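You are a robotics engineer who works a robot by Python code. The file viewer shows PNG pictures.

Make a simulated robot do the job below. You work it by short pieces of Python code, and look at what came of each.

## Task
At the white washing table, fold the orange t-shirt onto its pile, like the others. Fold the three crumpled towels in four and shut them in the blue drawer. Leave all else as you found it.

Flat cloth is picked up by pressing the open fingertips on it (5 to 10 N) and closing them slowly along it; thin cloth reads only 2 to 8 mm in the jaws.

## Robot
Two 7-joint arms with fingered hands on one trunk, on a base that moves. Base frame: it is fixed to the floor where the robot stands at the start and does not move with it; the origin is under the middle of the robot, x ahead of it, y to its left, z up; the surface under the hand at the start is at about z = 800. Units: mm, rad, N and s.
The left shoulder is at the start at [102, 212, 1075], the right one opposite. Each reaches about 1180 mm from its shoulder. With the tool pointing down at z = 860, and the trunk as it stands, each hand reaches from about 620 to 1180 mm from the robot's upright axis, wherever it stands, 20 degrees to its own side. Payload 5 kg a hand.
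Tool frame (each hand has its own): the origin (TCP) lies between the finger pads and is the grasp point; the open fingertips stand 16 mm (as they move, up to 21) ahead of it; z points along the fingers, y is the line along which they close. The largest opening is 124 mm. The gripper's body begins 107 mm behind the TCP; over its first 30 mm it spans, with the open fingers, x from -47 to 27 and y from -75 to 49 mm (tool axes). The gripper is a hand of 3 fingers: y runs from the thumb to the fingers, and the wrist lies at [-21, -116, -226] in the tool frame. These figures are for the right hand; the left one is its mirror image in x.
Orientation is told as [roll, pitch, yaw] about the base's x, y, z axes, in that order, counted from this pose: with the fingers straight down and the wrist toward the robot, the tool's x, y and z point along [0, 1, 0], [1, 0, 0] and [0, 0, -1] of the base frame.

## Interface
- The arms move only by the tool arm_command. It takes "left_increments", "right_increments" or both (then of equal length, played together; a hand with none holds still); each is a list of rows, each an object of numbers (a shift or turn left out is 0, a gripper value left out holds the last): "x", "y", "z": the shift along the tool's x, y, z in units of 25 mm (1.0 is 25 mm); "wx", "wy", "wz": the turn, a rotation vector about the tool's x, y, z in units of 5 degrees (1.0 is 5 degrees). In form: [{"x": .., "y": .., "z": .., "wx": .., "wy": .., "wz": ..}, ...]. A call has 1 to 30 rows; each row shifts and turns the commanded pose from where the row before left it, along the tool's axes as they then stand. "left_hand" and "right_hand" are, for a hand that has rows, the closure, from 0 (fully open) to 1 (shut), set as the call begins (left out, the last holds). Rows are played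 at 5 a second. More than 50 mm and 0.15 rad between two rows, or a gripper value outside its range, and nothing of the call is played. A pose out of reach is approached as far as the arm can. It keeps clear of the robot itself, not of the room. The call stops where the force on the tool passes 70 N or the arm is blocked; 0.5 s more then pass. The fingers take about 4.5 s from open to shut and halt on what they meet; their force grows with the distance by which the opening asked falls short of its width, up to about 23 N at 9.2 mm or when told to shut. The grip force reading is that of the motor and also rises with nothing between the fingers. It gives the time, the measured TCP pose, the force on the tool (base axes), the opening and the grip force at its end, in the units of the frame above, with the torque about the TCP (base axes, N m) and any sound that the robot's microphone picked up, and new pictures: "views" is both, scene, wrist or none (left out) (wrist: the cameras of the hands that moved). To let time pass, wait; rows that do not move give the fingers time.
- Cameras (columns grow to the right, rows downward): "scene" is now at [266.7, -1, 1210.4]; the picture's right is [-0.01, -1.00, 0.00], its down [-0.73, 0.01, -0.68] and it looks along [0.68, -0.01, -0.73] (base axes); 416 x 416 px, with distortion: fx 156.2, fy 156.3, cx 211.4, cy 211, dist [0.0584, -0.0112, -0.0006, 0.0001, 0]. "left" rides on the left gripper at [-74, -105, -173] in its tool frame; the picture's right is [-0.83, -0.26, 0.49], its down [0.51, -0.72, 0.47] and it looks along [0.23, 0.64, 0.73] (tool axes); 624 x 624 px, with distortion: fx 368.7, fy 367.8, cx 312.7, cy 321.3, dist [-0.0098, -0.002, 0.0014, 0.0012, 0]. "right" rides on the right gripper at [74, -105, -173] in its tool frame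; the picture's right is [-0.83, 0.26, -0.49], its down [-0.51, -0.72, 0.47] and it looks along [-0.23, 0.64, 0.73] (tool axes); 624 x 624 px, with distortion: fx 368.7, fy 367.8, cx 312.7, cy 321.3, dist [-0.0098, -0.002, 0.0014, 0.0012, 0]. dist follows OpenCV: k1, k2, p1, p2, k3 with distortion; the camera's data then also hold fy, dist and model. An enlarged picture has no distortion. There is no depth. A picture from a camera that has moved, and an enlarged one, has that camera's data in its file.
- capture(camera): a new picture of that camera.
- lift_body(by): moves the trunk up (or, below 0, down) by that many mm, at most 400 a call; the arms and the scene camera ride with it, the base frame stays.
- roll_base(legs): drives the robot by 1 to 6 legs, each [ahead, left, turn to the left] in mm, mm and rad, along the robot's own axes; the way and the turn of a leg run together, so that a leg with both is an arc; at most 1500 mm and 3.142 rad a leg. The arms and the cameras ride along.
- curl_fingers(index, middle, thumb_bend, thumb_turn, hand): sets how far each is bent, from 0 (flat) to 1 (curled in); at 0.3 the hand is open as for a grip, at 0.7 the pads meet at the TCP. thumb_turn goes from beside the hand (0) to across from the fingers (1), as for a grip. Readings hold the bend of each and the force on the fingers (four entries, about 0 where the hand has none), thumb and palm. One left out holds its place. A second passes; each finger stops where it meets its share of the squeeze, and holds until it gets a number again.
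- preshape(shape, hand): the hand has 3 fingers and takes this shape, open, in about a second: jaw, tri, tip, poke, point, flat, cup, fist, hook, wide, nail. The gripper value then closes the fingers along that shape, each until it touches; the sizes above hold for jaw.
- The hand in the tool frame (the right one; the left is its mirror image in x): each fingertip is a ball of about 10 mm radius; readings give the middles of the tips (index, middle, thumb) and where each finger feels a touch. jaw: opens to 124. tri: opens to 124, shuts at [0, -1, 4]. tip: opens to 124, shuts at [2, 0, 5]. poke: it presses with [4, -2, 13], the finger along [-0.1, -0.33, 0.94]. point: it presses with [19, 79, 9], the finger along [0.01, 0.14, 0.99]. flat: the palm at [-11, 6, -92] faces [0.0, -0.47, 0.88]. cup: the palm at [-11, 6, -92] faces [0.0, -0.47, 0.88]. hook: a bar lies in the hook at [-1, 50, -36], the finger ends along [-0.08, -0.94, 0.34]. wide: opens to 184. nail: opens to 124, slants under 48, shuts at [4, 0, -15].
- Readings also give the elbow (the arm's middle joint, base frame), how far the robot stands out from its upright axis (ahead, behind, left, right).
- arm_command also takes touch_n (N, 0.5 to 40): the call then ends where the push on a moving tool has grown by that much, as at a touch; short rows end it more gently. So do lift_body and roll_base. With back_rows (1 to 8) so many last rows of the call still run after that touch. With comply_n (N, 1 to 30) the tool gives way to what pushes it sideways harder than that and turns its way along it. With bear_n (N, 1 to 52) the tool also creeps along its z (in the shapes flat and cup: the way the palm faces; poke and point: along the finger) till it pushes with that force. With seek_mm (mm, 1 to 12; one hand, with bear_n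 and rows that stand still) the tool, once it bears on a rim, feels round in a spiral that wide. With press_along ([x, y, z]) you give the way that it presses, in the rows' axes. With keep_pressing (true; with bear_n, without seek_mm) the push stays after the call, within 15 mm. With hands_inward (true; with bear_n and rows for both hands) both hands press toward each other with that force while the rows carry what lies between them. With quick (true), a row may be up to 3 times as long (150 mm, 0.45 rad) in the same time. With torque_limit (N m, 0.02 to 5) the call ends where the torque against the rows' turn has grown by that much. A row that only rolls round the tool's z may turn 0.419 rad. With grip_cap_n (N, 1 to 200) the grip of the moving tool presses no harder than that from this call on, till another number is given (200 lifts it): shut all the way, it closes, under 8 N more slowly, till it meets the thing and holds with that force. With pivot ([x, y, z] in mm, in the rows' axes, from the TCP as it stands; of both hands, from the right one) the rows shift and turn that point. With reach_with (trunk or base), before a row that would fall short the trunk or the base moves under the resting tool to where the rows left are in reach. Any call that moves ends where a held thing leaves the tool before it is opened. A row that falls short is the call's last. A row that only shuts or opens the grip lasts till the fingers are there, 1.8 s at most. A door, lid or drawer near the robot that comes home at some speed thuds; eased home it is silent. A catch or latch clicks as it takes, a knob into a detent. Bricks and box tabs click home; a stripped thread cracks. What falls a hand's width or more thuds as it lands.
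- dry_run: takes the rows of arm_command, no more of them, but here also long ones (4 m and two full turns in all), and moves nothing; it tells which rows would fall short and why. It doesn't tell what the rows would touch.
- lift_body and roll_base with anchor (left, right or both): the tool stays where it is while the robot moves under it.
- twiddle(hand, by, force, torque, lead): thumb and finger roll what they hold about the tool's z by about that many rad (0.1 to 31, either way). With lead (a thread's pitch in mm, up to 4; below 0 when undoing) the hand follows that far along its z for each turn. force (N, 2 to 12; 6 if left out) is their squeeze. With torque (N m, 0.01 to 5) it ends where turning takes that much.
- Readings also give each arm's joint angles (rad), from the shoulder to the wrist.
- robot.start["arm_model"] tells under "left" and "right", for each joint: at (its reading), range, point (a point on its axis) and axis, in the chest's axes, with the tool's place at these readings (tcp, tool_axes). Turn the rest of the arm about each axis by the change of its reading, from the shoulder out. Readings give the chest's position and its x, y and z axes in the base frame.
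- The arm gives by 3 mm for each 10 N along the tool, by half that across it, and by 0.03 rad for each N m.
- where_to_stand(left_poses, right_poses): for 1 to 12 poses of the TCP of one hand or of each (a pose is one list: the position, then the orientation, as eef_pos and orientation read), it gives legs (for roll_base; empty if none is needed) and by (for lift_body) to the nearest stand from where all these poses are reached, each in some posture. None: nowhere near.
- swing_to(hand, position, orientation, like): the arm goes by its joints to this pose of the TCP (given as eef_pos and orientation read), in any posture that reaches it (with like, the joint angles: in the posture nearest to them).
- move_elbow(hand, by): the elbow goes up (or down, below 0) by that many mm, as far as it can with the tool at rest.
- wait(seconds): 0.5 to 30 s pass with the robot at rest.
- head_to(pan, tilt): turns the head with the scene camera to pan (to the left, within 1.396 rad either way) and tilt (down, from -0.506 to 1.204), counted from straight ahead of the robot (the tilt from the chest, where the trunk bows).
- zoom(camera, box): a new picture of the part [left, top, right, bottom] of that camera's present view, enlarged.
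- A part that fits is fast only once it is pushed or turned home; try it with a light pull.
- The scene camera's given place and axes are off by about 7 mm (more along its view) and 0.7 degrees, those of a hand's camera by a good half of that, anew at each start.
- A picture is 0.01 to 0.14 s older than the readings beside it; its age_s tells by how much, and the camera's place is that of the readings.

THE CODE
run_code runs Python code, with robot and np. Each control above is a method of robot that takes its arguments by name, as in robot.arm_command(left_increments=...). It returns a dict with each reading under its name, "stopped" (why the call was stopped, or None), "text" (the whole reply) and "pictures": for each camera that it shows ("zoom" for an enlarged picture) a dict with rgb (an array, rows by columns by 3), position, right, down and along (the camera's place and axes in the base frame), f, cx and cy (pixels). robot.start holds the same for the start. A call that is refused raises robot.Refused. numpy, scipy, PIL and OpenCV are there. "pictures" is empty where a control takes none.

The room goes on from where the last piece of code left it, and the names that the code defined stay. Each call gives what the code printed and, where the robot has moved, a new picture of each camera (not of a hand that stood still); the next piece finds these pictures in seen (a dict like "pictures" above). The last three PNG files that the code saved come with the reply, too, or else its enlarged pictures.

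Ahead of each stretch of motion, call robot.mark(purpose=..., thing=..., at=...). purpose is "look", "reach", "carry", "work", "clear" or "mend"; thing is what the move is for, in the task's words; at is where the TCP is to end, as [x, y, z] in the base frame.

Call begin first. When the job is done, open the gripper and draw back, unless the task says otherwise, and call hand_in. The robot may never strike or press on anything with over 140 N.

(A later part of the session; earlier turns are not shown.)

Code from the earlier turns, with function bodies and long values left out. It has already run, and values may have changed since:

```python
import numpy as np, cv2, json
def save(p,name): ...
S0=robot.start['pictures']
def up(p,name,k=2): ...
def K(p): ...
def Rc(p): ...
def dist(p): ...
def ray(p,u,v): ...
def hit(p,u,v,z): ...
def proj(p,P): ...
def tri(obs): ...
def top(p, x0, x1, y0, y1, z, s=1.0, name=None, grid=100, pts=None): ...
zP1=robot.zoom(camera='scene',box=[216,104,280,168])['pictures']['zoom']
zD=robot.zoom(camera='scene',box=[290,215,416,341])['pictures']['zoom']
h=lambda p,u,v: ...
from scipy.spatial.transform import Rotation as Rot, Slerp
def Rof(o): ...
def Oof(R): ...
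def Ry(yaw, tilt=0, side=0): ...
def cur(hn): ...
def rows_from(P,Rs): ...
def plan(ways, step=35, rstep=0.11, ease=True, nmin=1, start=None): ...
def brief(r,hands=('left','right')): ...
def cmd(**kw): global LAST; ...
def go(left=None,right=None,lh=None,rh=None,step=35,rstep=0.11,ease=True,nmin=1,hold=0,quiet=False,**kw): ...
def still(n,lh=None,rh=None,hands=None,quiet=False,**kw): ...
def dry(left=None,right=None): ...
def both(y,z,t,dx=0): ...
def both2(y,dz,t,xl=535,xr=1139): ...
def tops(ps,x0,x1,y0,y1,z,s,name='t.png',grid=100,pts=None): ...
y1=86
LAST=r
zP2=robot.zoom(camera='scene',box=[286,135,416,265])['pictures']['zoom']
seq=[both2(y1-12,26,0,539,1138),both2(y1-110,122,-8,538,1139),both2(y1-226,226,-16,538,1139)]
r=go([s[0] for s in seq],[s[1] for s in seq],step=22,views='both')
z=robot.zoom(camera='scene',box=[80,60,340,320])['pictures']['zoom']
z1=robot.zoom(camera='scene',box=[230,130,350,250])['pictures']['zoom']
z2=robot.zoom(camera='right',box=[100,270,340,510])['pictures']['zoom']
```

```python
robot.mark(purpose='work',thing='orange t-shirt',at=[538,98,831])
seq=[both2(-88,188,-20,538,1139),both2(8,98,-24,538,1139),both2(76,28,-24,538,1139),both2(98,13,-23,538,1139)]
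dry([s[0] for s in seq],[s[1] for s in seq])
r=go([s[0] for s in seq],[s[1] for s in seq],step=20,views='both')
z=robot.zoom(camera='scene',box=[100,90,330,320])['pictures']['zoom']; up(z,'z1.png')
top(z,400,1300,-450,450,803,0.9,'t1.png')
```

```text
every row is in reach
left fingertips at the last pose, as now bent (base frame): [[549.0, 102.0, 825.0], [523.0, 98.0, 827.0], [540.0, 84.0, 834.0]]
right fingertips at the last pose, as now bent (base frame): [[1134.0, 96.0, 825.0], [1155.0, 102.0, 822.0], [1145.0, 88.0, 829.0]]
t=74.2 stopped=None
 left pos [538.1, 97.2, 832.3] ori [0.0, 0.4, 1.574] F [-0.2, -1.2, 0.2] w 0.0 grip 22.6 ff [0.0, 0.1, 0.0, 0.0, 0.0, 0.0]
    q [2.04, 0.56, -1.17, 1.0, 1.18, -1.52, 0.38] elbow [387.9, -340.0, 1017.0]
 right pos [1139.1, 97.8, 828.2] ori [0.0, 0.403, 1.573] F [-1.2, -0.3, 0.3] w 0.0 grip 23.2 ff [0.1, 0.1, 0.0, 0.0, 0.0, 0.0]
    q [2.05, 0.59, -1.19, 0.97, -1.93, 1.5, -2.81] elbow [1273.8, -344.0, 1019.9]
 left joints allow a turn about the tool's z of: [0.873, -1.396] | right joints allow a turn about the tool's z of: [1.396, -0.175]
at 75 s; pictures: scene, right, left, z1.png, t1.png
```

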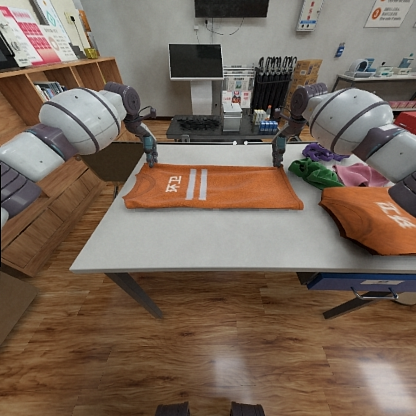

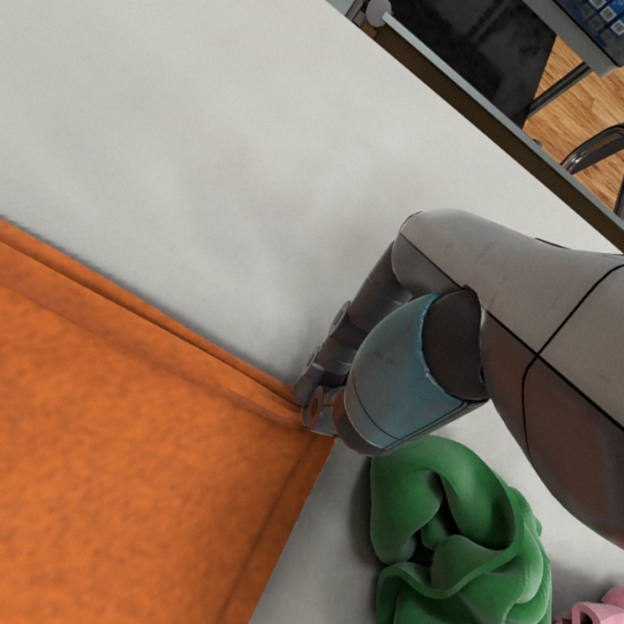

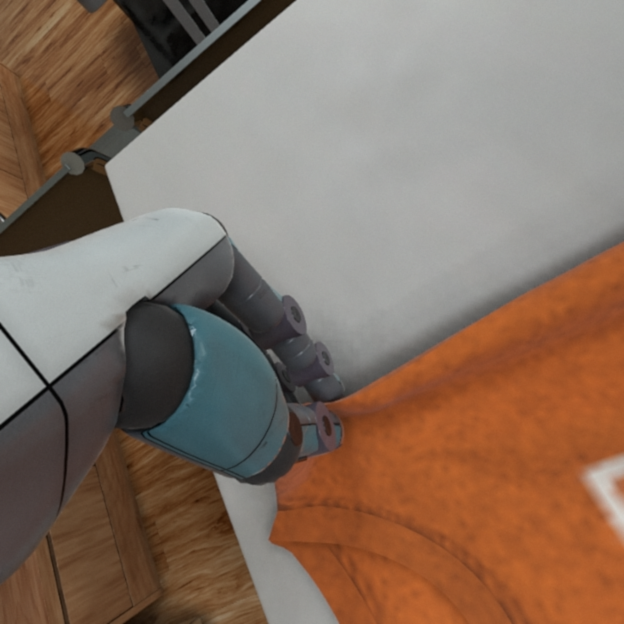

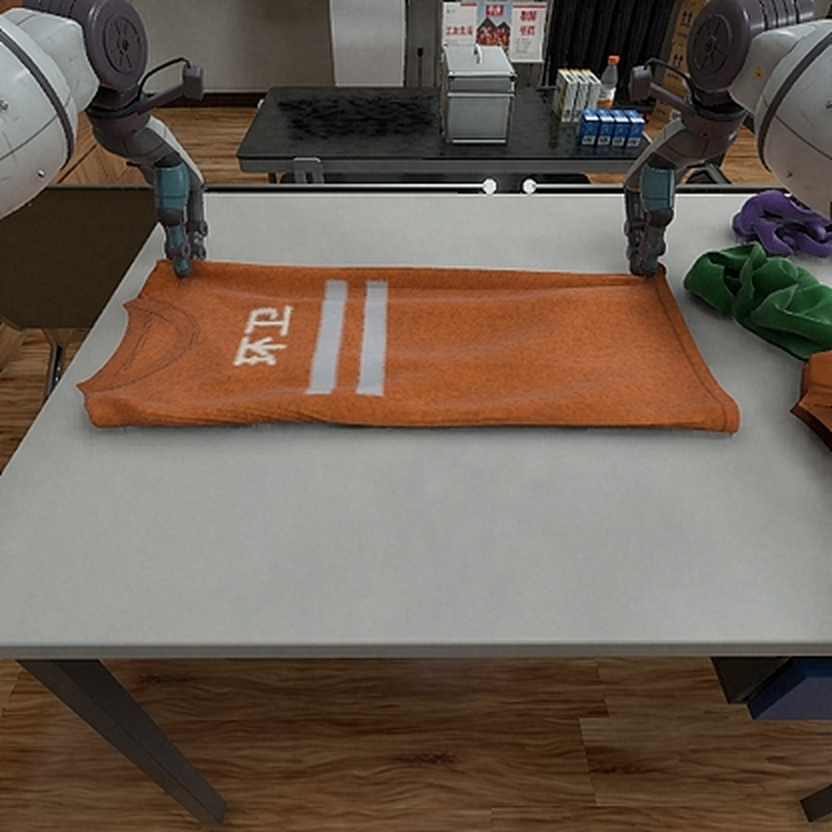

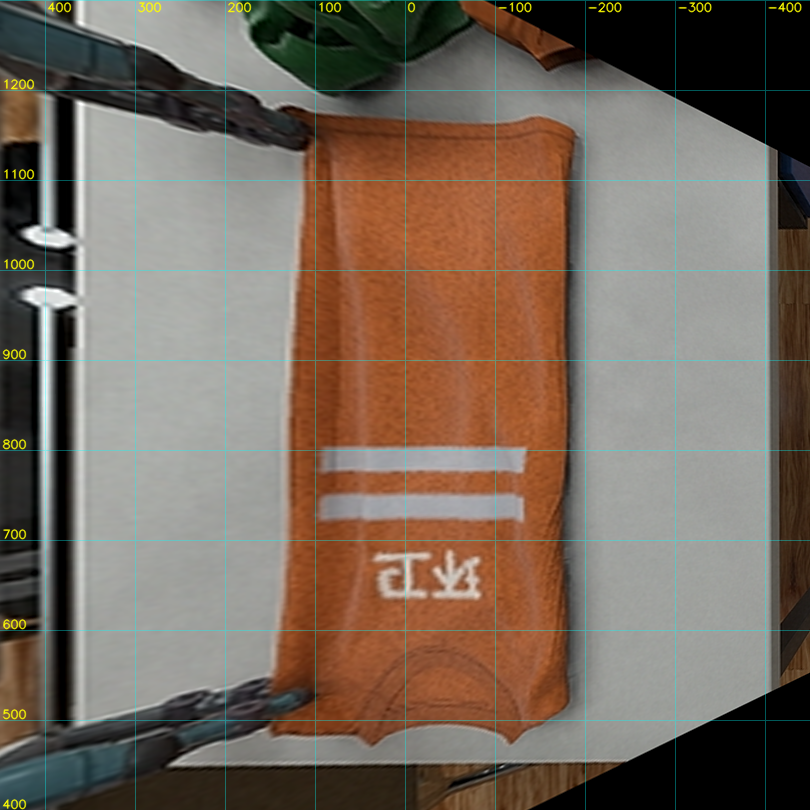

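```python
AM=robot.start['arm_model']
def _rot(a,t):
    x,y,z=a; Kx=np.array([[0,-z,y],[z,0,-x],[-y,x,0]]); return np.eye(3)+np.sin(t)*Kx+(1-np.cos(t))*Kx@Kx
MOD={}
for hn in ('left','right'):
    m=AM[hn]; ax=np.array(m['axis']); ax/=np.linalg.norm(ax,axis=1)[:,None]
    Rt=np.array(m['tool_axes']).T; U,_,Vt=np.linalg.svd(Rt)
    MOD[hn]=dict(at=np.array(m['at']),rng=np.array(m['range']),pt=np.array(m['point']),ax=ax,tcp=np.array(m['tcp']),R=U@Vt)
def chest(r=None):
    r=r or LAST; return np.array(r['chest position'],float),np.array(r['chest axes'],float).T
def fk(hn,q,ch):
    m=MOD[hn]; R=ch[1].copy(); t=ch[0].copy(); pts=[];axs=[]
    for i in range(7):
        p=R@m['pt'][i]+t; a=R@m['ax'][i]; pts.append(p); axs.append(a)
        Q=_rot(a,q[i]-m['at'][i]); t=Q@(t-p)+p; R=Q@R
    return R@m['tcp']+t,R@m['R'],np.array(pts),np.array(axs)
for hn in ('left','right'):
    p,R,pts,_=fk(hn,LAST[hn+'_joint angles'],chest()); print(hn,p.round(),LAST[hn+'_eef_pos'],Oof(R).round(3),pts[3].round(),LAST[hn+'_elbow'],pts[5].round())
def ik(hn,p,R,q0,ch,ez=None,it=80):
    m=MOD[hn]; q=np.array(q0,float); lo,hi=m['rng'][:,0]+.03,m['rng'][:,1]-.03
    for k in range(it):
        pp,RR,pts,axs=fk(hn,q,ch)
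        e=np.r_[np.array(p)-pp,300*Rot.from_matrix(R@RR.T).as_rotvec()]
        J=np.vstack([np.cross(axs,pp-pts).T,300*axs.T])
        if ez is not None:
            Je=np.r_[np.cross(axs[:3],pts[3]-pts[:3])[:,2],np.zeros(4)]
            e=np.r_[e,.05*(ez-pts[3][2])]; J=np.vstack([J,.05*Je])
        act=np.ones(7,bool)
        for _ in range(3):
            Ja=J*act; dq=np.linalg.solve(Ja.T@Ja+(25 if k<it-20 else 4)*np.eye(7),Ja.T@e)
            bad=((q<=lo+1e-6)&(dq<0))|((q>=hi-1e-6)&(dq>0))
            if not bad.any(): break
            act&=~bad
        n=np.abs(dq).max()
        if n>.3: dq*=.3/n
        q=np.clip(q+dq,lo,hi)
        if n<2e-4: break
    pp,RR,pts,axs=fk(hn,q,ch)
    err=np.linalg.norm(np.array(p)-pp)+300*Rot.from_matrix(R@RR.T).magnitude()
    return q,err,pts
def chest_at(x,y,hd,fw=85.6,z=1086.6,pitch=np.arcsin(.5982)):
    Rz=Rot.from_euler('z',hd,degrees=True).as_matrix()
    return np.array([x,y,0])+Rz@np.array([fw,0,z]),Rz@Rot.from_euler('y',pitch).as_matrix()
def track(hn,poses,ch,q0=None,ez=1000,n=6,show=True):
    q=np.array(LAST[hn+'_joint angles'] if q0 is None else q0,float); p0,R0_,_,_=fk(hn,q,ch); out=[]
    for p,R in poses:
        sl=Slerp([0,1],Rot.from_matrix([R0_,R])); worst=0
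        for s in np.linspace(0,1,n+1)[1:]:
            q,err,pts=ik(hn,p0+(np.array(p)-p0)*s,sl(s).as_matrix(),q,ch,ez); worst=max(worst,err)
        p0,R0_=np.array(p,float),R; out.append((q.copy(),worst))
        if show: print(' ',hn,np.round(p),'err %.0f/%.0f'%(err,worst),q.round(2),'elb',pts[3].round(),'wr',pts[5].round())
    return out
ch=chest()
qRn=[1.8,0.75,-0.9,1.5,0.9,-1.4,0.5]
print('right flipped, yaw0 near'); track('right',[([900,-135,900],Ry(45)),([818,-135,830],Ry(0)),([818,-135,1190],Ry(0))],ch)
print('right normal yaw180 near'); track('right',[([900,-135,900],Ry(135)),([818,-135,830],Ry(180)),([818,-135,1190],Ry(180))],ch,qRn)
print('right normal yaw180 far'); track('right',[([900,60,900],Ry(135)),([818,60,830],Ry(180)),([818,60,1190],Ry(180))],ch,qRn)
print('left yaw0 far'); track('left',[([700,60,900],Ry(45)),([818,60,830],Ry(0)),([818,60,1190],Ry(0))],ch)
print('left yaw0 near'); track('left',[([700,-135,900],Ry(45)),([818,-135,830],Ry(0)),([818,-135,1190],Ry(0))],ch)
```

```text
left [538.  97. 832.] [538.1, 97.2, 832.3] [1.000e-03 4.010e-01 1.573e+00] [ 387. -340. 1017.] [387.9, -340.0, 1017.0] [ 517.   78. 1085.]
right [1139.   99.  829.] [1139.1, 97.8, 828.2] [1.000e-03 4.010e-01 1.573e+00] [1274. -344. 1021.] [1273.8, -344.0, 1019.9] [1160.   80. 1082.]
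right flipped, yaw0 near
  right [ 900 -135  900] err 1/1 [ 2.27  0.57 -1.52  1.98 -2.06  1.98 -1.07] elb [1264. -335. 1099.] wr [ 834. -232. 1125.]
  right [ 818 -135  830] err 1/1 [ 2.38  0.24 -1.83  1.61 -1.56  1.98 -0.25] elb [1115. -290. 1147.] wr [ 703. -156. 1055.]
  right [ 818 -135 1190] err 73/73 [ 2.94  0.21 -1.92  1.42 -1.19  1.98 -0.59] elb [1102. -394. 1381.] wr [ 726. -160. 1393.]
right normal yaw180 near
  right [ 900 -135  900] err 0/0 [ 1.95  0.82 -1.14  2.    1.29 -1.25  0.35] elb [1365. -415. 1000.] wr [ 997. -202. 1125.]
  right [ 818 -135  830] err 0/0 [ 2.01  0.65 -1.33  1.73  1.76 -1.15 -0.56] elb [1297. -361. 1000.] wr [ 934. -114. 1055.]
  right [ 818 -135 1190] err 0/0 [ 2.1   0.22 -0.51  1.45  1.57 -1.98 -0.35] elb [1123. -286. 1054.] wr [ 934. -114. 1415.]
right normal yaw180 far
  right [900  60 900] err 0/0 [ 2.    0.55 -1.1   1.39  1.34 -1.23 -0.03] elb [1261. -340. 1000.] wr [ 997.   -7. 1125.]
  right [818  60 830] err 0/0 [ 2.02  0.32 -1.2   0.98  1.78 -1.35 -0.98] elb [1155. -299. 1000.] wr [ 934.   81. 1055.]
  right [ 818   60 1190] err 2/2 [ 2.36 -0.09 -0.09  0.49  0.83 -1.98 -1.04] elb [ 989. -293. 1180.] wr [ 934.   79. 1414.]
left yaw0 far
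  left [700  60 900] err 0/0 [ 1.99  0.62 -1.08  1.39  1.38 -1.24 -0.1 ] elb [ 363. -357. 1000.] wr [ 603.   -7. 1126.]
  left [818  60 830] err 0/0 [ 2.02  0.34 -1.2   0.98  1.78 -1.36 -1.  ] elb [ 488. -302. 1000.] wr [ 702.   81. 1056.]
  left [ 818   60 1190] err 2/2 [ 2.36 -0.06 -0.16  0.5   0.92 -1.98 -1.04] elb [ 649. -292. 1180.] wr [ 702.   80. 1415.]
left yaw0 near
  left [ 700 -135  900] err 0/0 [ 1.93  0.91 -1.1   2.    1.35 -1.24  0.26] elb [ 257. -448. 1000.] wr [ 603. -202. 1126.]
  left [ 818 -135  830] err 0/0 [ 2.    0.67 -1.33  1.73  1.77 -1.16 -0.59] elb [ 345. -369. 1000.] wr [ 702. -114. 1056.]
  left [ 818 -135 1190] err 0/0 [ 2.1   0.24 -0.52  1.46  1.59 -1.98 -0.36] elb [ 515. -290. 1055.] wr [ 702. -114. 1415.]
at 75 s; pictures: none, as the robot has not moved
```

```python
robot.mark(purpose='clear',thing='orange t-shirt',at=[538,112,900])
a=both2(99,18,-23,538,1139)
r=go([a[0]],[a[1]],lh=0.58,rh=0.58,nmin=6,ease=False,quiet=True)
a=both2(116,55,-20,538,1139)
r=go([a[0],([570,105,925],Ry(75,-8)),([700,80,935],Ry(35,0))],[a[1],([1135,100,925],Ry(90,-8)),([1110,20,960],Ry(90,10))],step=30,views='both')
z=robot.zoom(camera='scene',box=[100,90,330,320])['pictures']['zoom']; up(z,'z1.png')
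tops([z,r['pictures']['left'],r['pictures']['right']],400,1300,-300,300,812,1.0)
ch=chest()
qT,err,pts=ik('right',[900,-135,950],Ry(160),[1.95,.82,-1.14,2,1.29,-1.25,.35],ch,1020); print(qT.round(2),err)
q0=np.array(LAST['right_joint angles'])
for s in np.linspace(0,1,9):
    p,R,pts,_=fk('right',q0+(qT-q0)*s,ch); print(p.round(),R[:,2].round(2),pts[5].round())
```

```text
t=79.4 stopped=None
 left pos [700.6, 80.8, 935.0] ori [-0.003, 0.002, 0.612] F [-0.5, 0.3, -0.1] w 52.5 grip 0.1 ff [0.0, 0.0, 0.1, 0.0, 0.0, 0.1]
    q [2.02, 0.53, -1.0, 1.22, 1.47, -1.34, -0.37] elbow [396.9, -336.1, 1011.9]
 right pos [1109.2, 19.8, 960.3] ori [-0.007, -0.178, 1.573] F [-0.3, 0.3, 0.1] w 50.6 grip 0.1 ff [0.0, 0.0, 0.0, 0.0, 0.1, 0.0]
    q [2.01, 0.94, -1.11, 1.78, -2.21, 1.29, -2.36] elbow [1406.2, -454.1, 1029.0]
 left joints allow a turn about the tool's z of: [1.047, -3.142] | right joints allow a turn about the tool's z of: [5.585, -0.524]
[ 2.01  0.78 -1.09  1.85  1.65 -1.3  -0.19] 2.0089511298600308e-05
[1109.   20.  960.] [ 0.01  0.18 -0.98] [1129. -134. 1162.]
[ 950.  -21. 1006.] [-0.64 -0.   -0.76] [1115. -135. 1163.]
[ 862.  -58. 1122.] [-0.98 -0.16 -0.14] [1100. -137. 1165.]
[ 861.  -46. 1241.] [-0.84 -0.05  0.53] [1086. -139. 1166.]
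[ 912.   14. 1290.] [-0.41  0.38  0.83] [1071. -141. 1168.]
[ 958.   79. 1240.] [-0.    0.84  0.55] [1057. -144. 1170.]
[ 963.   89. 1121.] [ 0.15  0.98 -0.12] [1043. -147. 1172.]
[ 931.   11. 1003.] [ 0.08  0.65 -0.76] [1030. -151. 1174.]
[ 900. -135.  950.] [ 0. -0. -1.] [1016. -155. 1176.]
at 79 s; pictures: scene, right, left, z1.png, t.png
```

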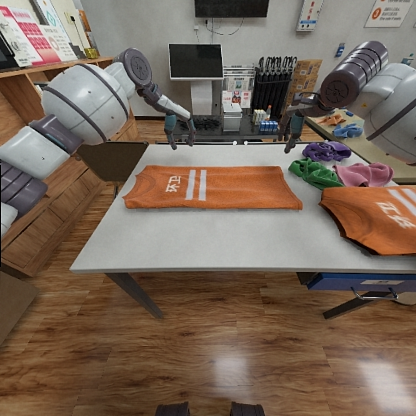

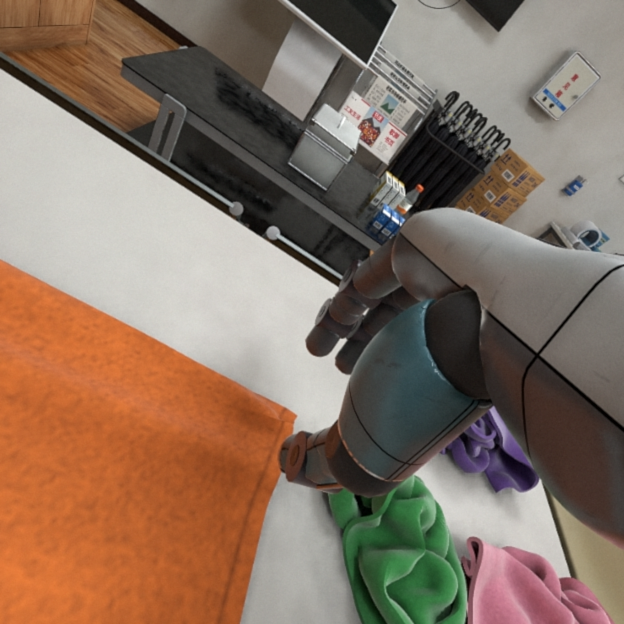

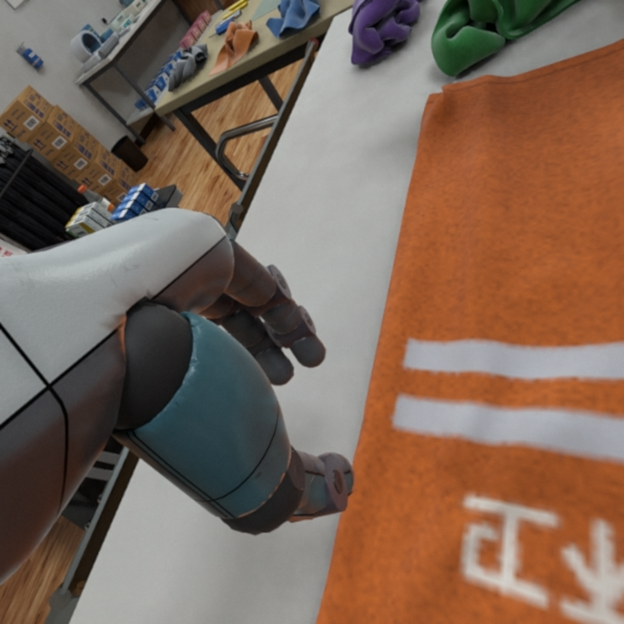

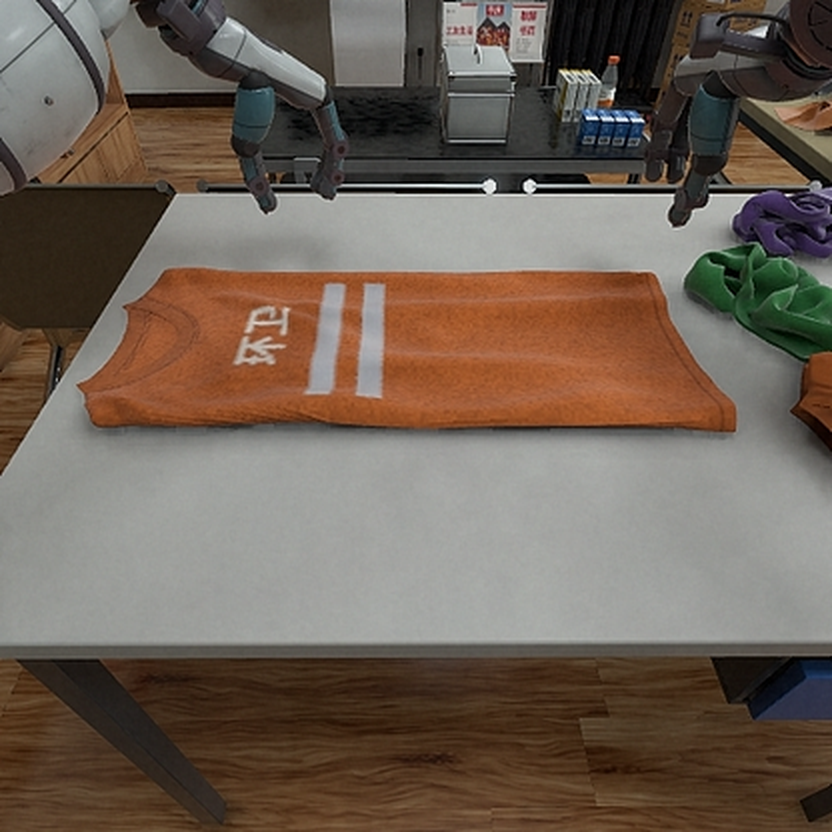

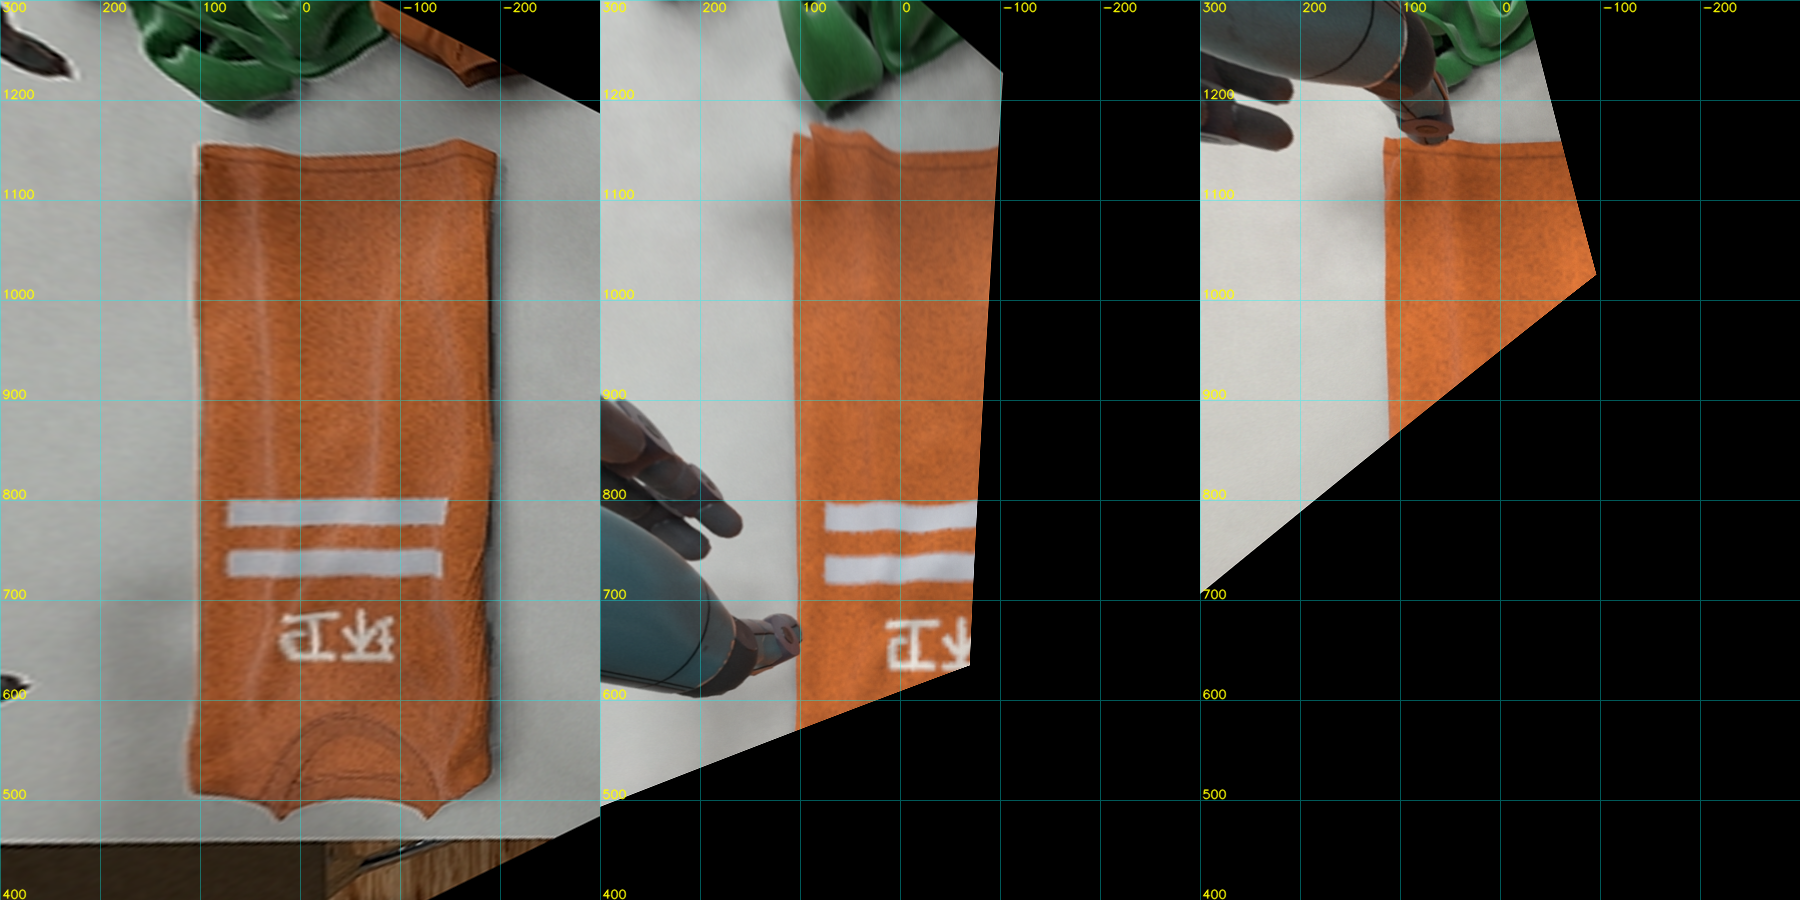

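```python
robot.mark(purpose='reach',thing='orange t-shirt',at=[900,-140,950])
try:
    r=robot.swing_to(hand='right',position=[900,-140,950],orientation=[0,0,float(np.radians(160))],like=[float(v) for v in qT]); LAST=r; brief(r)
except robot.Refused as e: print('refused',e)
```

```text
t=86.1 stopped=None
 left pos [700.1, 80.7, 934.8] ori [-0.003, 0.002, 0.612] F [-0.2, -0.1, 0.0] w 52.5 grip 0.0 ff [0.0, 0.1, 0.0, 0.0, 0.1, 0.0]
    q [2.03, 0.54, -1.02, 1.22, 1.48, -1.33, -0.37] elbow [394.8, -336.1, 1014.8]
 right pos [899.7, -139.7, 950.6] ori [0.002, -0.002, 2.792] F [-0.3, 0.3, 0.2] w 50.6 grip 0.1 ff [0.0, 0.0, 0.0, 0.0, 0.0, 0.0]
    q [1.97, 0.77, -1.03, 1.86, 1.62, -1.33, -0.18] elbow [1348.0, -397.8, 1006.0]
at 86 s; pictures: scene, right
```

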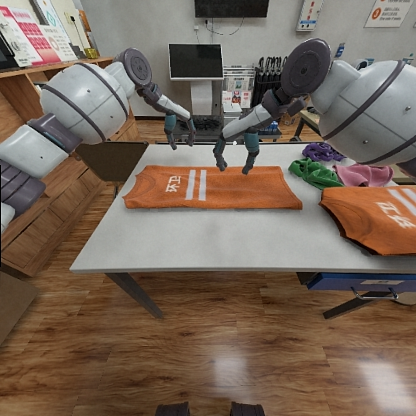

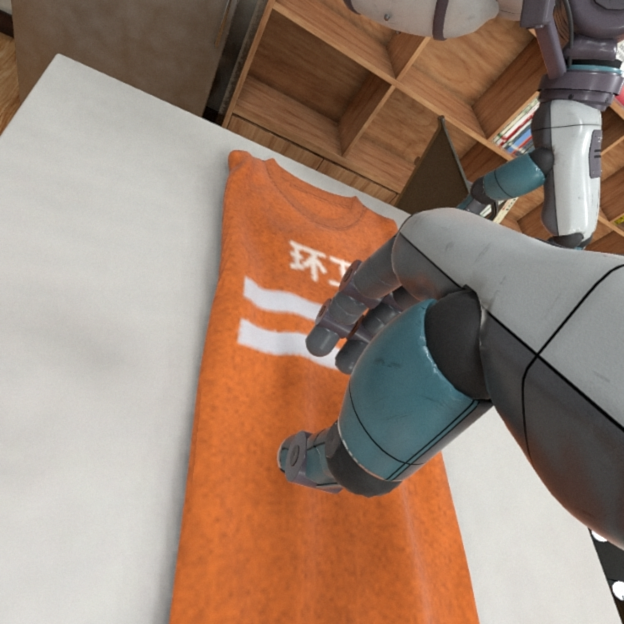

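```python
tops([seen['right'],seen['scene']],400,1300,-300,300,812,1.0)
z=robot.zoom(camera='scene',box=[316,240,416,340])['pictures']['zoom']; up(z,'z1.png')
# stool seat from the start pictures
print([hit(zP1,u/2,v/2,450).round() for u,v in [(697,300),(640,258),(680,345),(640,300)]])
top(S0['right'],1200,2600,-900,0,450,0.6,'t2.png')
print([hit(zD,u/2,v/2,450).round() for u,v in [(660,555),(750,582),(825,572)]])
```

```text
[array([2594., -799.,  450.]), array([2725., -770.,  450.]), array([2465., -748.,  450.]), array([2594., -739.,  450.])]
[array([1581., -377.,  450.]), array([1626., -393.,  450.]), array([1679., -387.,  450.])]
at 86 s; pictures: t.png, z1.png, t2.png
```

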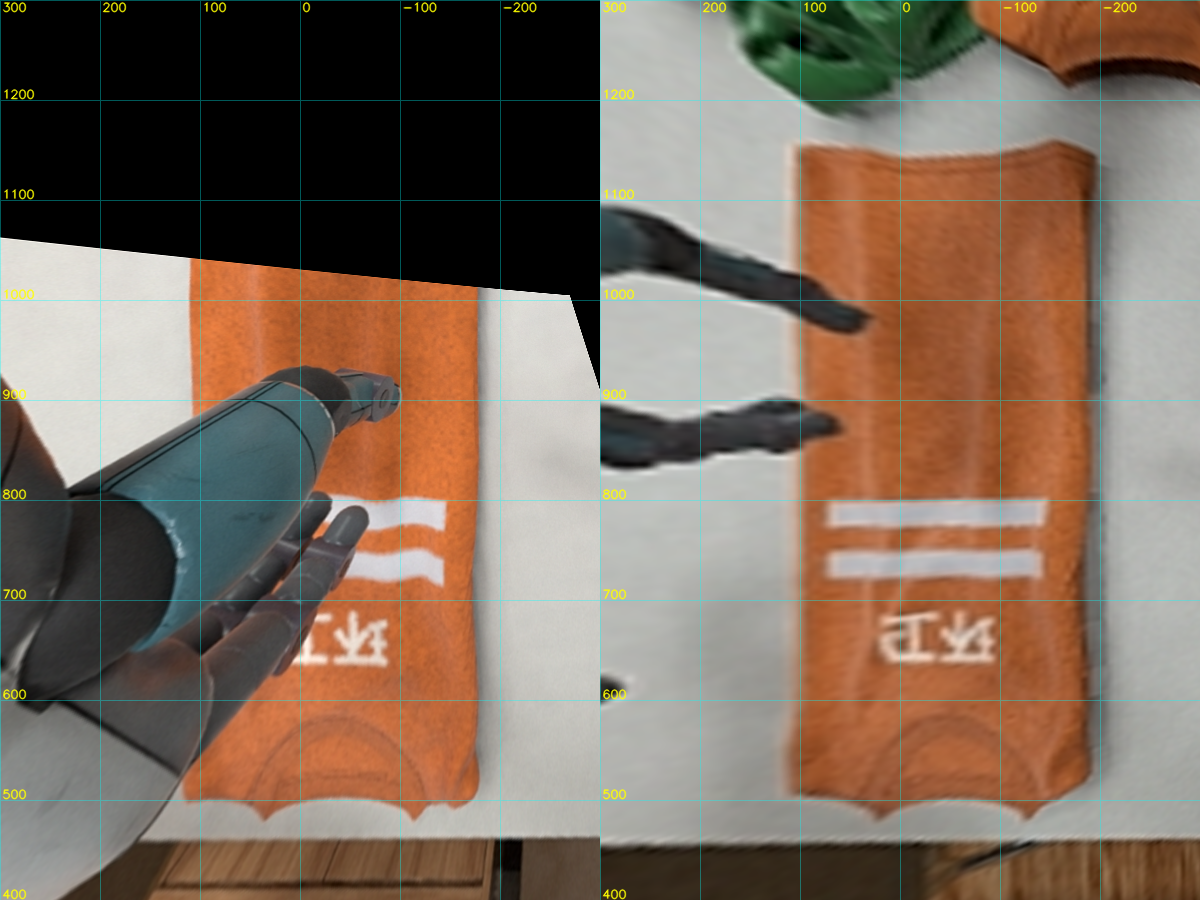

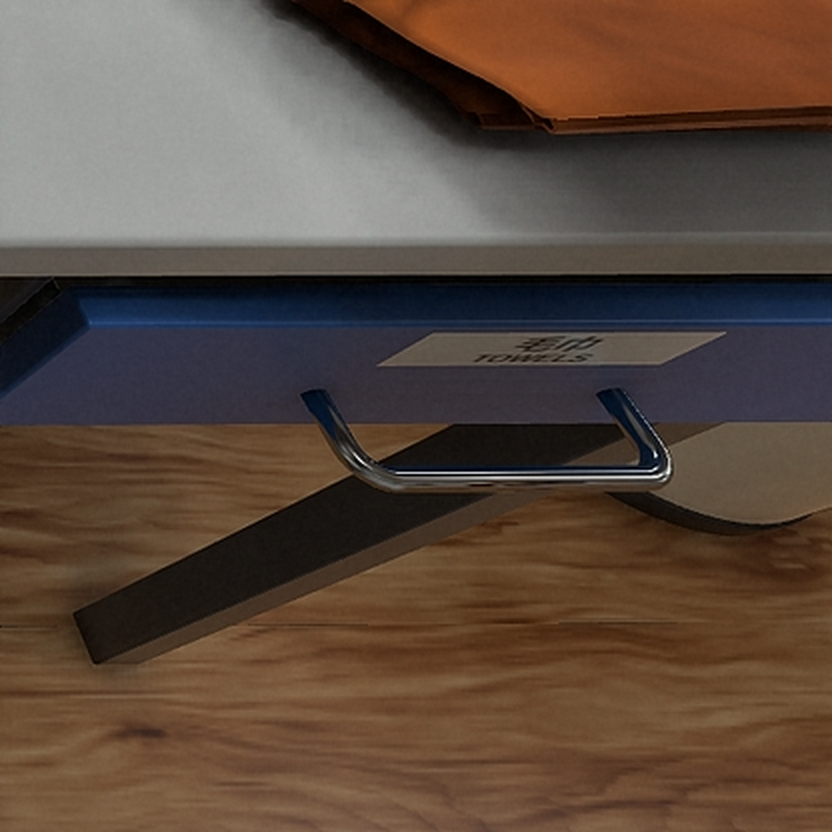

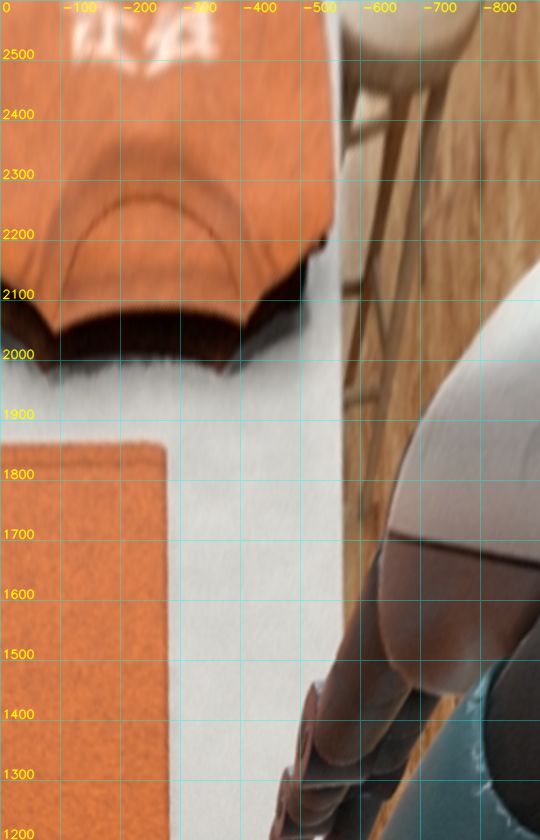

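```python
xm=833
robot.mark(purpose='reach',thing='orange t-shirt',at=[xm,74,825])
r=go([([800,75,900],Ry(8)),([xm,74,865],Ry(0)),([xm,74,838],Ry(0))],[([850,-143,900],Ry(175)),([xm,-143,865],Ry(180)),([xm,-143,836],Ry(180))],step=22,lh=0.56,rh=0.56)
robot.mark(purpose='work',thing='orange t-shirt',at=[xm,74,822])
r=still(9,hands=['left','right'],bear_n=8,views='both')
```

```text
t=88.8 stopped=None
 left pos [833.4, 73.9, 838.5] ori [-0.004, 0.0, 0.002] F [-0.4, 0.0, -0.1] w 54.2 grip 0.0 ff [0.1, 0.0, 0.0, 0.0, 0.1, 0.0]
    q [1.98, 0.25, -1.02, 0.89, 1.63, -1.45, -1.01] elbow [527.0, -295.9, 985.0]
 right pos [834.2, -142.8, 835.2] ori [-0.005, 0.001, -3.14] F [-0.2, 0.1, 0.3] w 52.7 grip 0.0 ff [0.0, 0.1, 0.0, 0.0, 0.1, 0.0]
    q [1.84, 0.63, -1.1, 1.76, 1.65, -1.3, -0.55] elbow [1295.1, -373.9, 945.1]
 left joints allow a turn about the tool's z of: [0.524, -2.443] | right joints allow a turn about the tool's z of: [2.618, -2.094]
t=91.2 stopped=None
 left pos [833.4, 73.5, 820.3] ori [0.002, -0.004, 0.003] F [-0.7, 1.9, 7.3] w 54.6 grip 0.1 ff [0.0, 0.0, 0.1, 0.0, 0.0, 0.0]
    q [1.96, 0.25, -1.02, 0.9, 1.62, -1.43, -1.03] elbow [525.9, -297.9, 972.8]
 right pos [833.6, -143.4, 816.8] ori [-0.009, -0.002, -3.141] F [0.8, 1.1, 7.9] w 54.0 grip 0.0 ff [0.0, 0.0, 0.0, 0.1, 0.0, 0.1]
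    q [1.82, 0.64, -1.11, 1.76, 1.63, -1.28, -0.56] elbow [1295.1, -377.9, 933.9]
 left joints allow a turn about the tool's z of: [0.524, -2.269] | right joints allow a turn about the tool's z of: [2.618, -1.92]
at 91 s; pictures: scene, right, left
```

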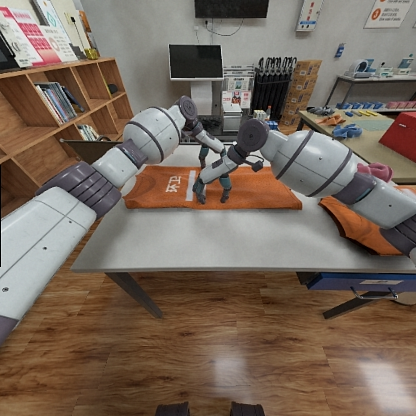

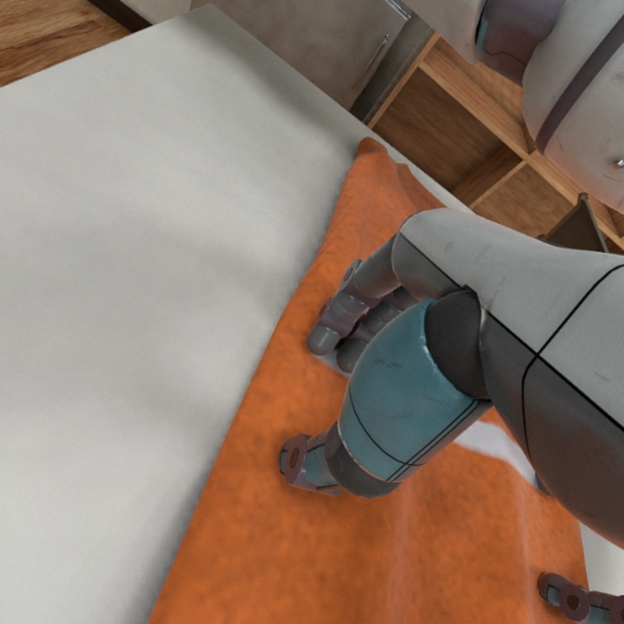

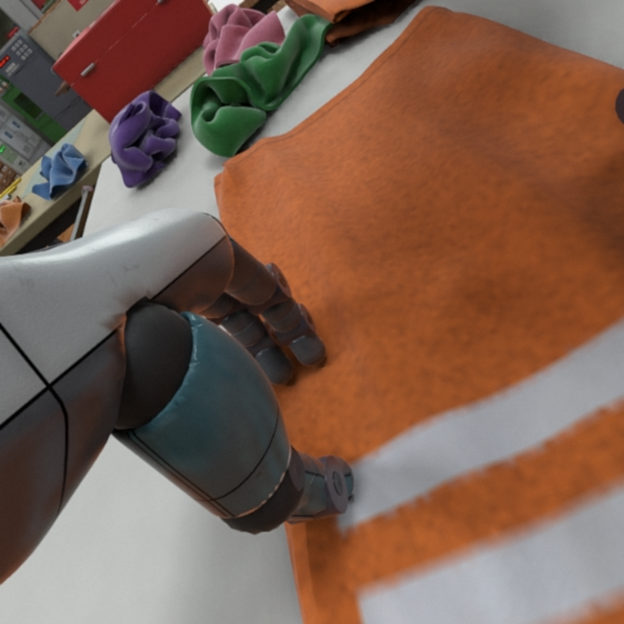

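```python
r=still(11,lh=1,rh=1,bear_n=8)
robot.mark(purpose='carry',thing='orange t-shirt',at=[xm,40,1030])
r=go([([xm,74,850],Ry(0)),([xm,70,930],Ry(0)),([xm,55,1030],Ry(0))],[([xm,-143,847],Ry(180)),([xm,-148,927],Ry(180)),([xm,-163,1027],Ry(180))],step=20,views='both')
z=robot.zoom(camera='scene',box=[100,70,330,300])['pictures']['zoom']; up(z,'z1.png')
```

```text
t=96.7 stopped=None
 left pos [833.8, 72.9, 821.2] ori [0.002, 0.0, 0.002] F [-0.4, -1.9, 7.1] w 0.0 grip 23.2 ff [0.0, 0.1, 0.1, 0.0, 0.1, 0.0]
    q [1.96, 0.25, -1.02, 0.9, 1.61, -1.44, -1.02] elbow [527.1, -298.0, 973.0]
 right pos [833.2, -143.6, 817.3] ori [-0.009, 0.002, -3.142] F [-0.2, 1.7, 8.0] w 0.6 grip 23.0 ff [0.1, 0.1, 0.0, 0.1, 0.0, 0.0]
    q [1.82, 0.63, -1.11, 1.76, 1.62, -1.28, -0.56] elbow [1295.1, -377.9, 933.9]
 left joints allow a turn about the tool's z of: [0.524, -2.443] | right joints allow a turn about the tool's z of: [2.618, -1.92]
t=100.0 stopped=None
 left pos [832.4, 56.0, 1024.9] ori [-0.002, 0.0, 0.002] F [-0.9, 0.4, -0.3] w 0.0 grip 23.6 ff [0.0, 0.1, 0.0, 0.1, 0.0, 0.1]
    q [2.18, 0.24, -0.97, 0.9, 1.68, -1.62, -0.88] elbow [529.8, -286.1, 1079.1]
 right pos [833.5, -160.8, 1022.4] ori [0.007, 0.0, 3.142] F [-0.2, 0.3, -0.5] w 0.4 grip 23.0 ff [0.0, 0.0, 0.0, 0.0, 0.1, 0.1]
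    q [2.07, 0.59, -1.0, 1.74, 1.81, -1.49, -0.4] elbow [1278.0, -345.2, 1035.0]
 left joints allow a turn about the tool's z of: [0.524, -2.094] | right joints allow a turn about the tool's z of: [3.491, -2.443]
at 100 s; pictures: scene, right, left, z1.png
```

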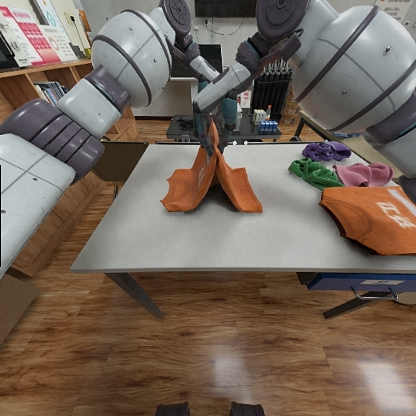

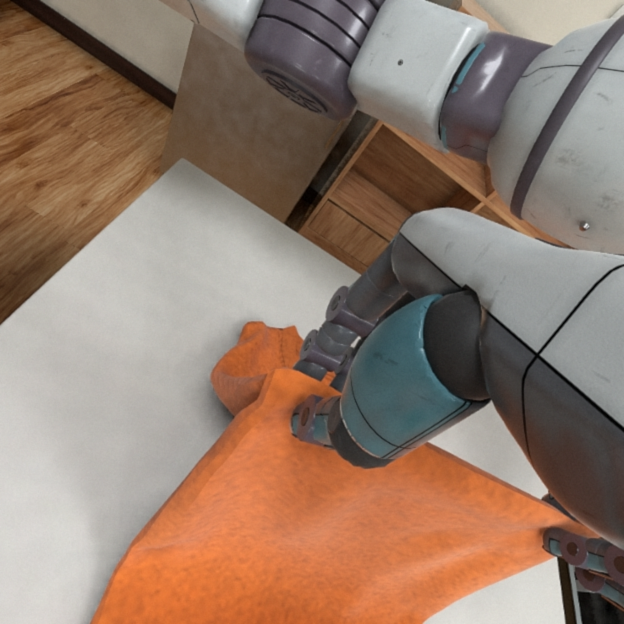

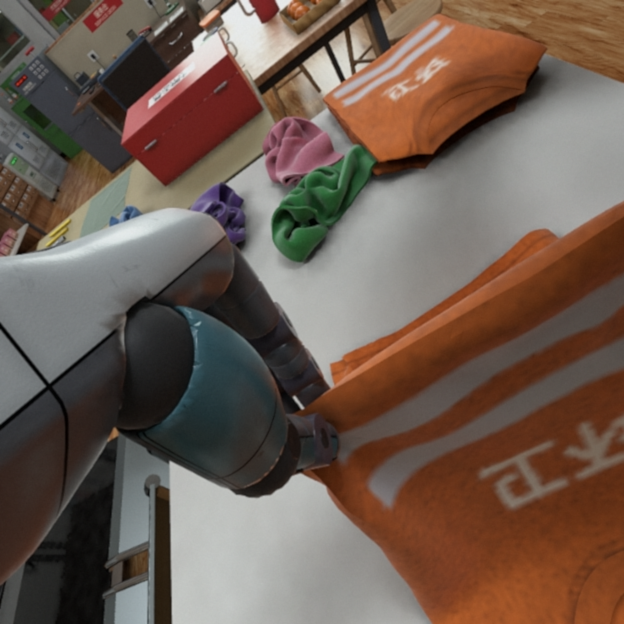

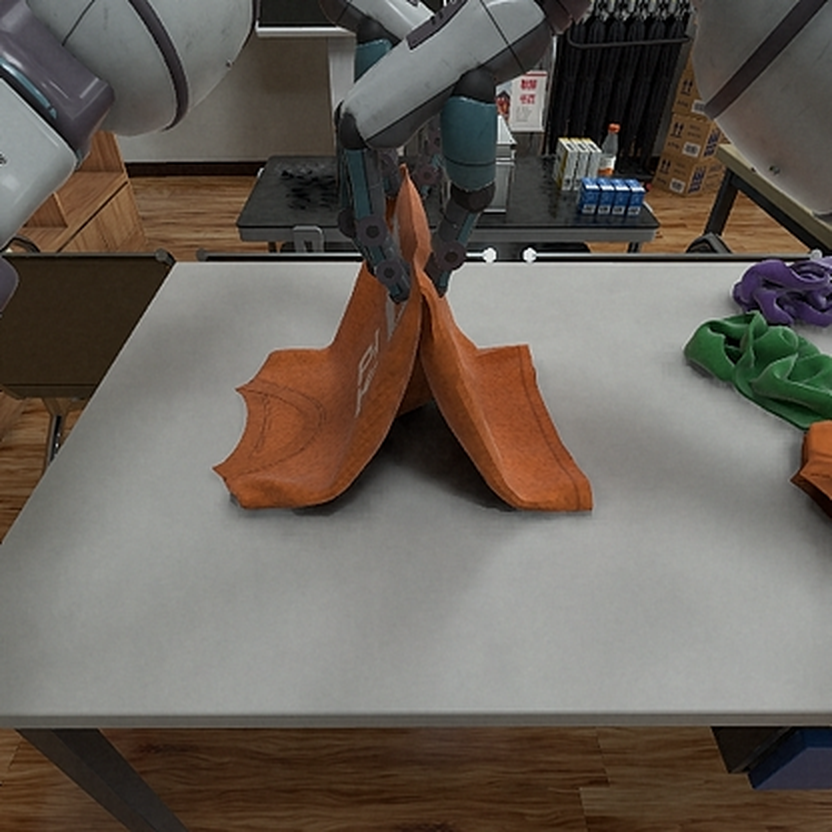

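```python
robot.mark(purpose='carry',thing='orange t-shirt',at=[xm,30,1220])
r=go([([xm,30,1085],Ry(0))],[([xm,-188,1082],Ry(180))],step=22,quiet=True)
r=robot.lift_body(by=135); LAST=r; brief(r); print(r['chest position'],r['chest axes'],r['stands out'],r['trunk travel left (down, up)'],r['head pan, tilt'])
z=robot.zoom(camera='scene',box=[100,70,330,300])['pictures']['zoom']; up(z,'z1.png')
```

```text
t=104.4 stopped=None
 left pos [832.6, 31.8, 1217.3] ori [-0.003, 0.002, 0.0] F [-0.3, 0.0, -0.7] w 0.0 grip 22.8 ff [0.1, 0.0, 0.0, 0.0, 0.0, 0.0]
    q [2.03, 0.07, -0.52, 0.81, 1.28, -1.86, -0.9] elbow [596.0, -302.0, 1206.9]
 right pos [833.4, -186.8, 1215.0] ori [0.0, 0.0, 3.142] F [-0.3, 0.3, -0.8] w 0.4 grip 22.7 ff [0.1, 0.1, 0.0, 0.0, 0.1, 0.1]
    q [1.87, 0.43, -0.7, 1.69, 1.68, -1.76, -0.33] elbow [1215.0, -339.9, 1132.0]
[826.3, -796.9, 1213.1] [[-0.0015, 0.8671, -0.4982], [-1.0, -0.0018, 0.0], [-0.0009, 0.4982, 0.8671]] [980.0, 270.0, 320.0, 480.0] [-398.0, 165.0] [0.0, 0.801]
at 105 s; pictures: scene, right, left, z1.png
```

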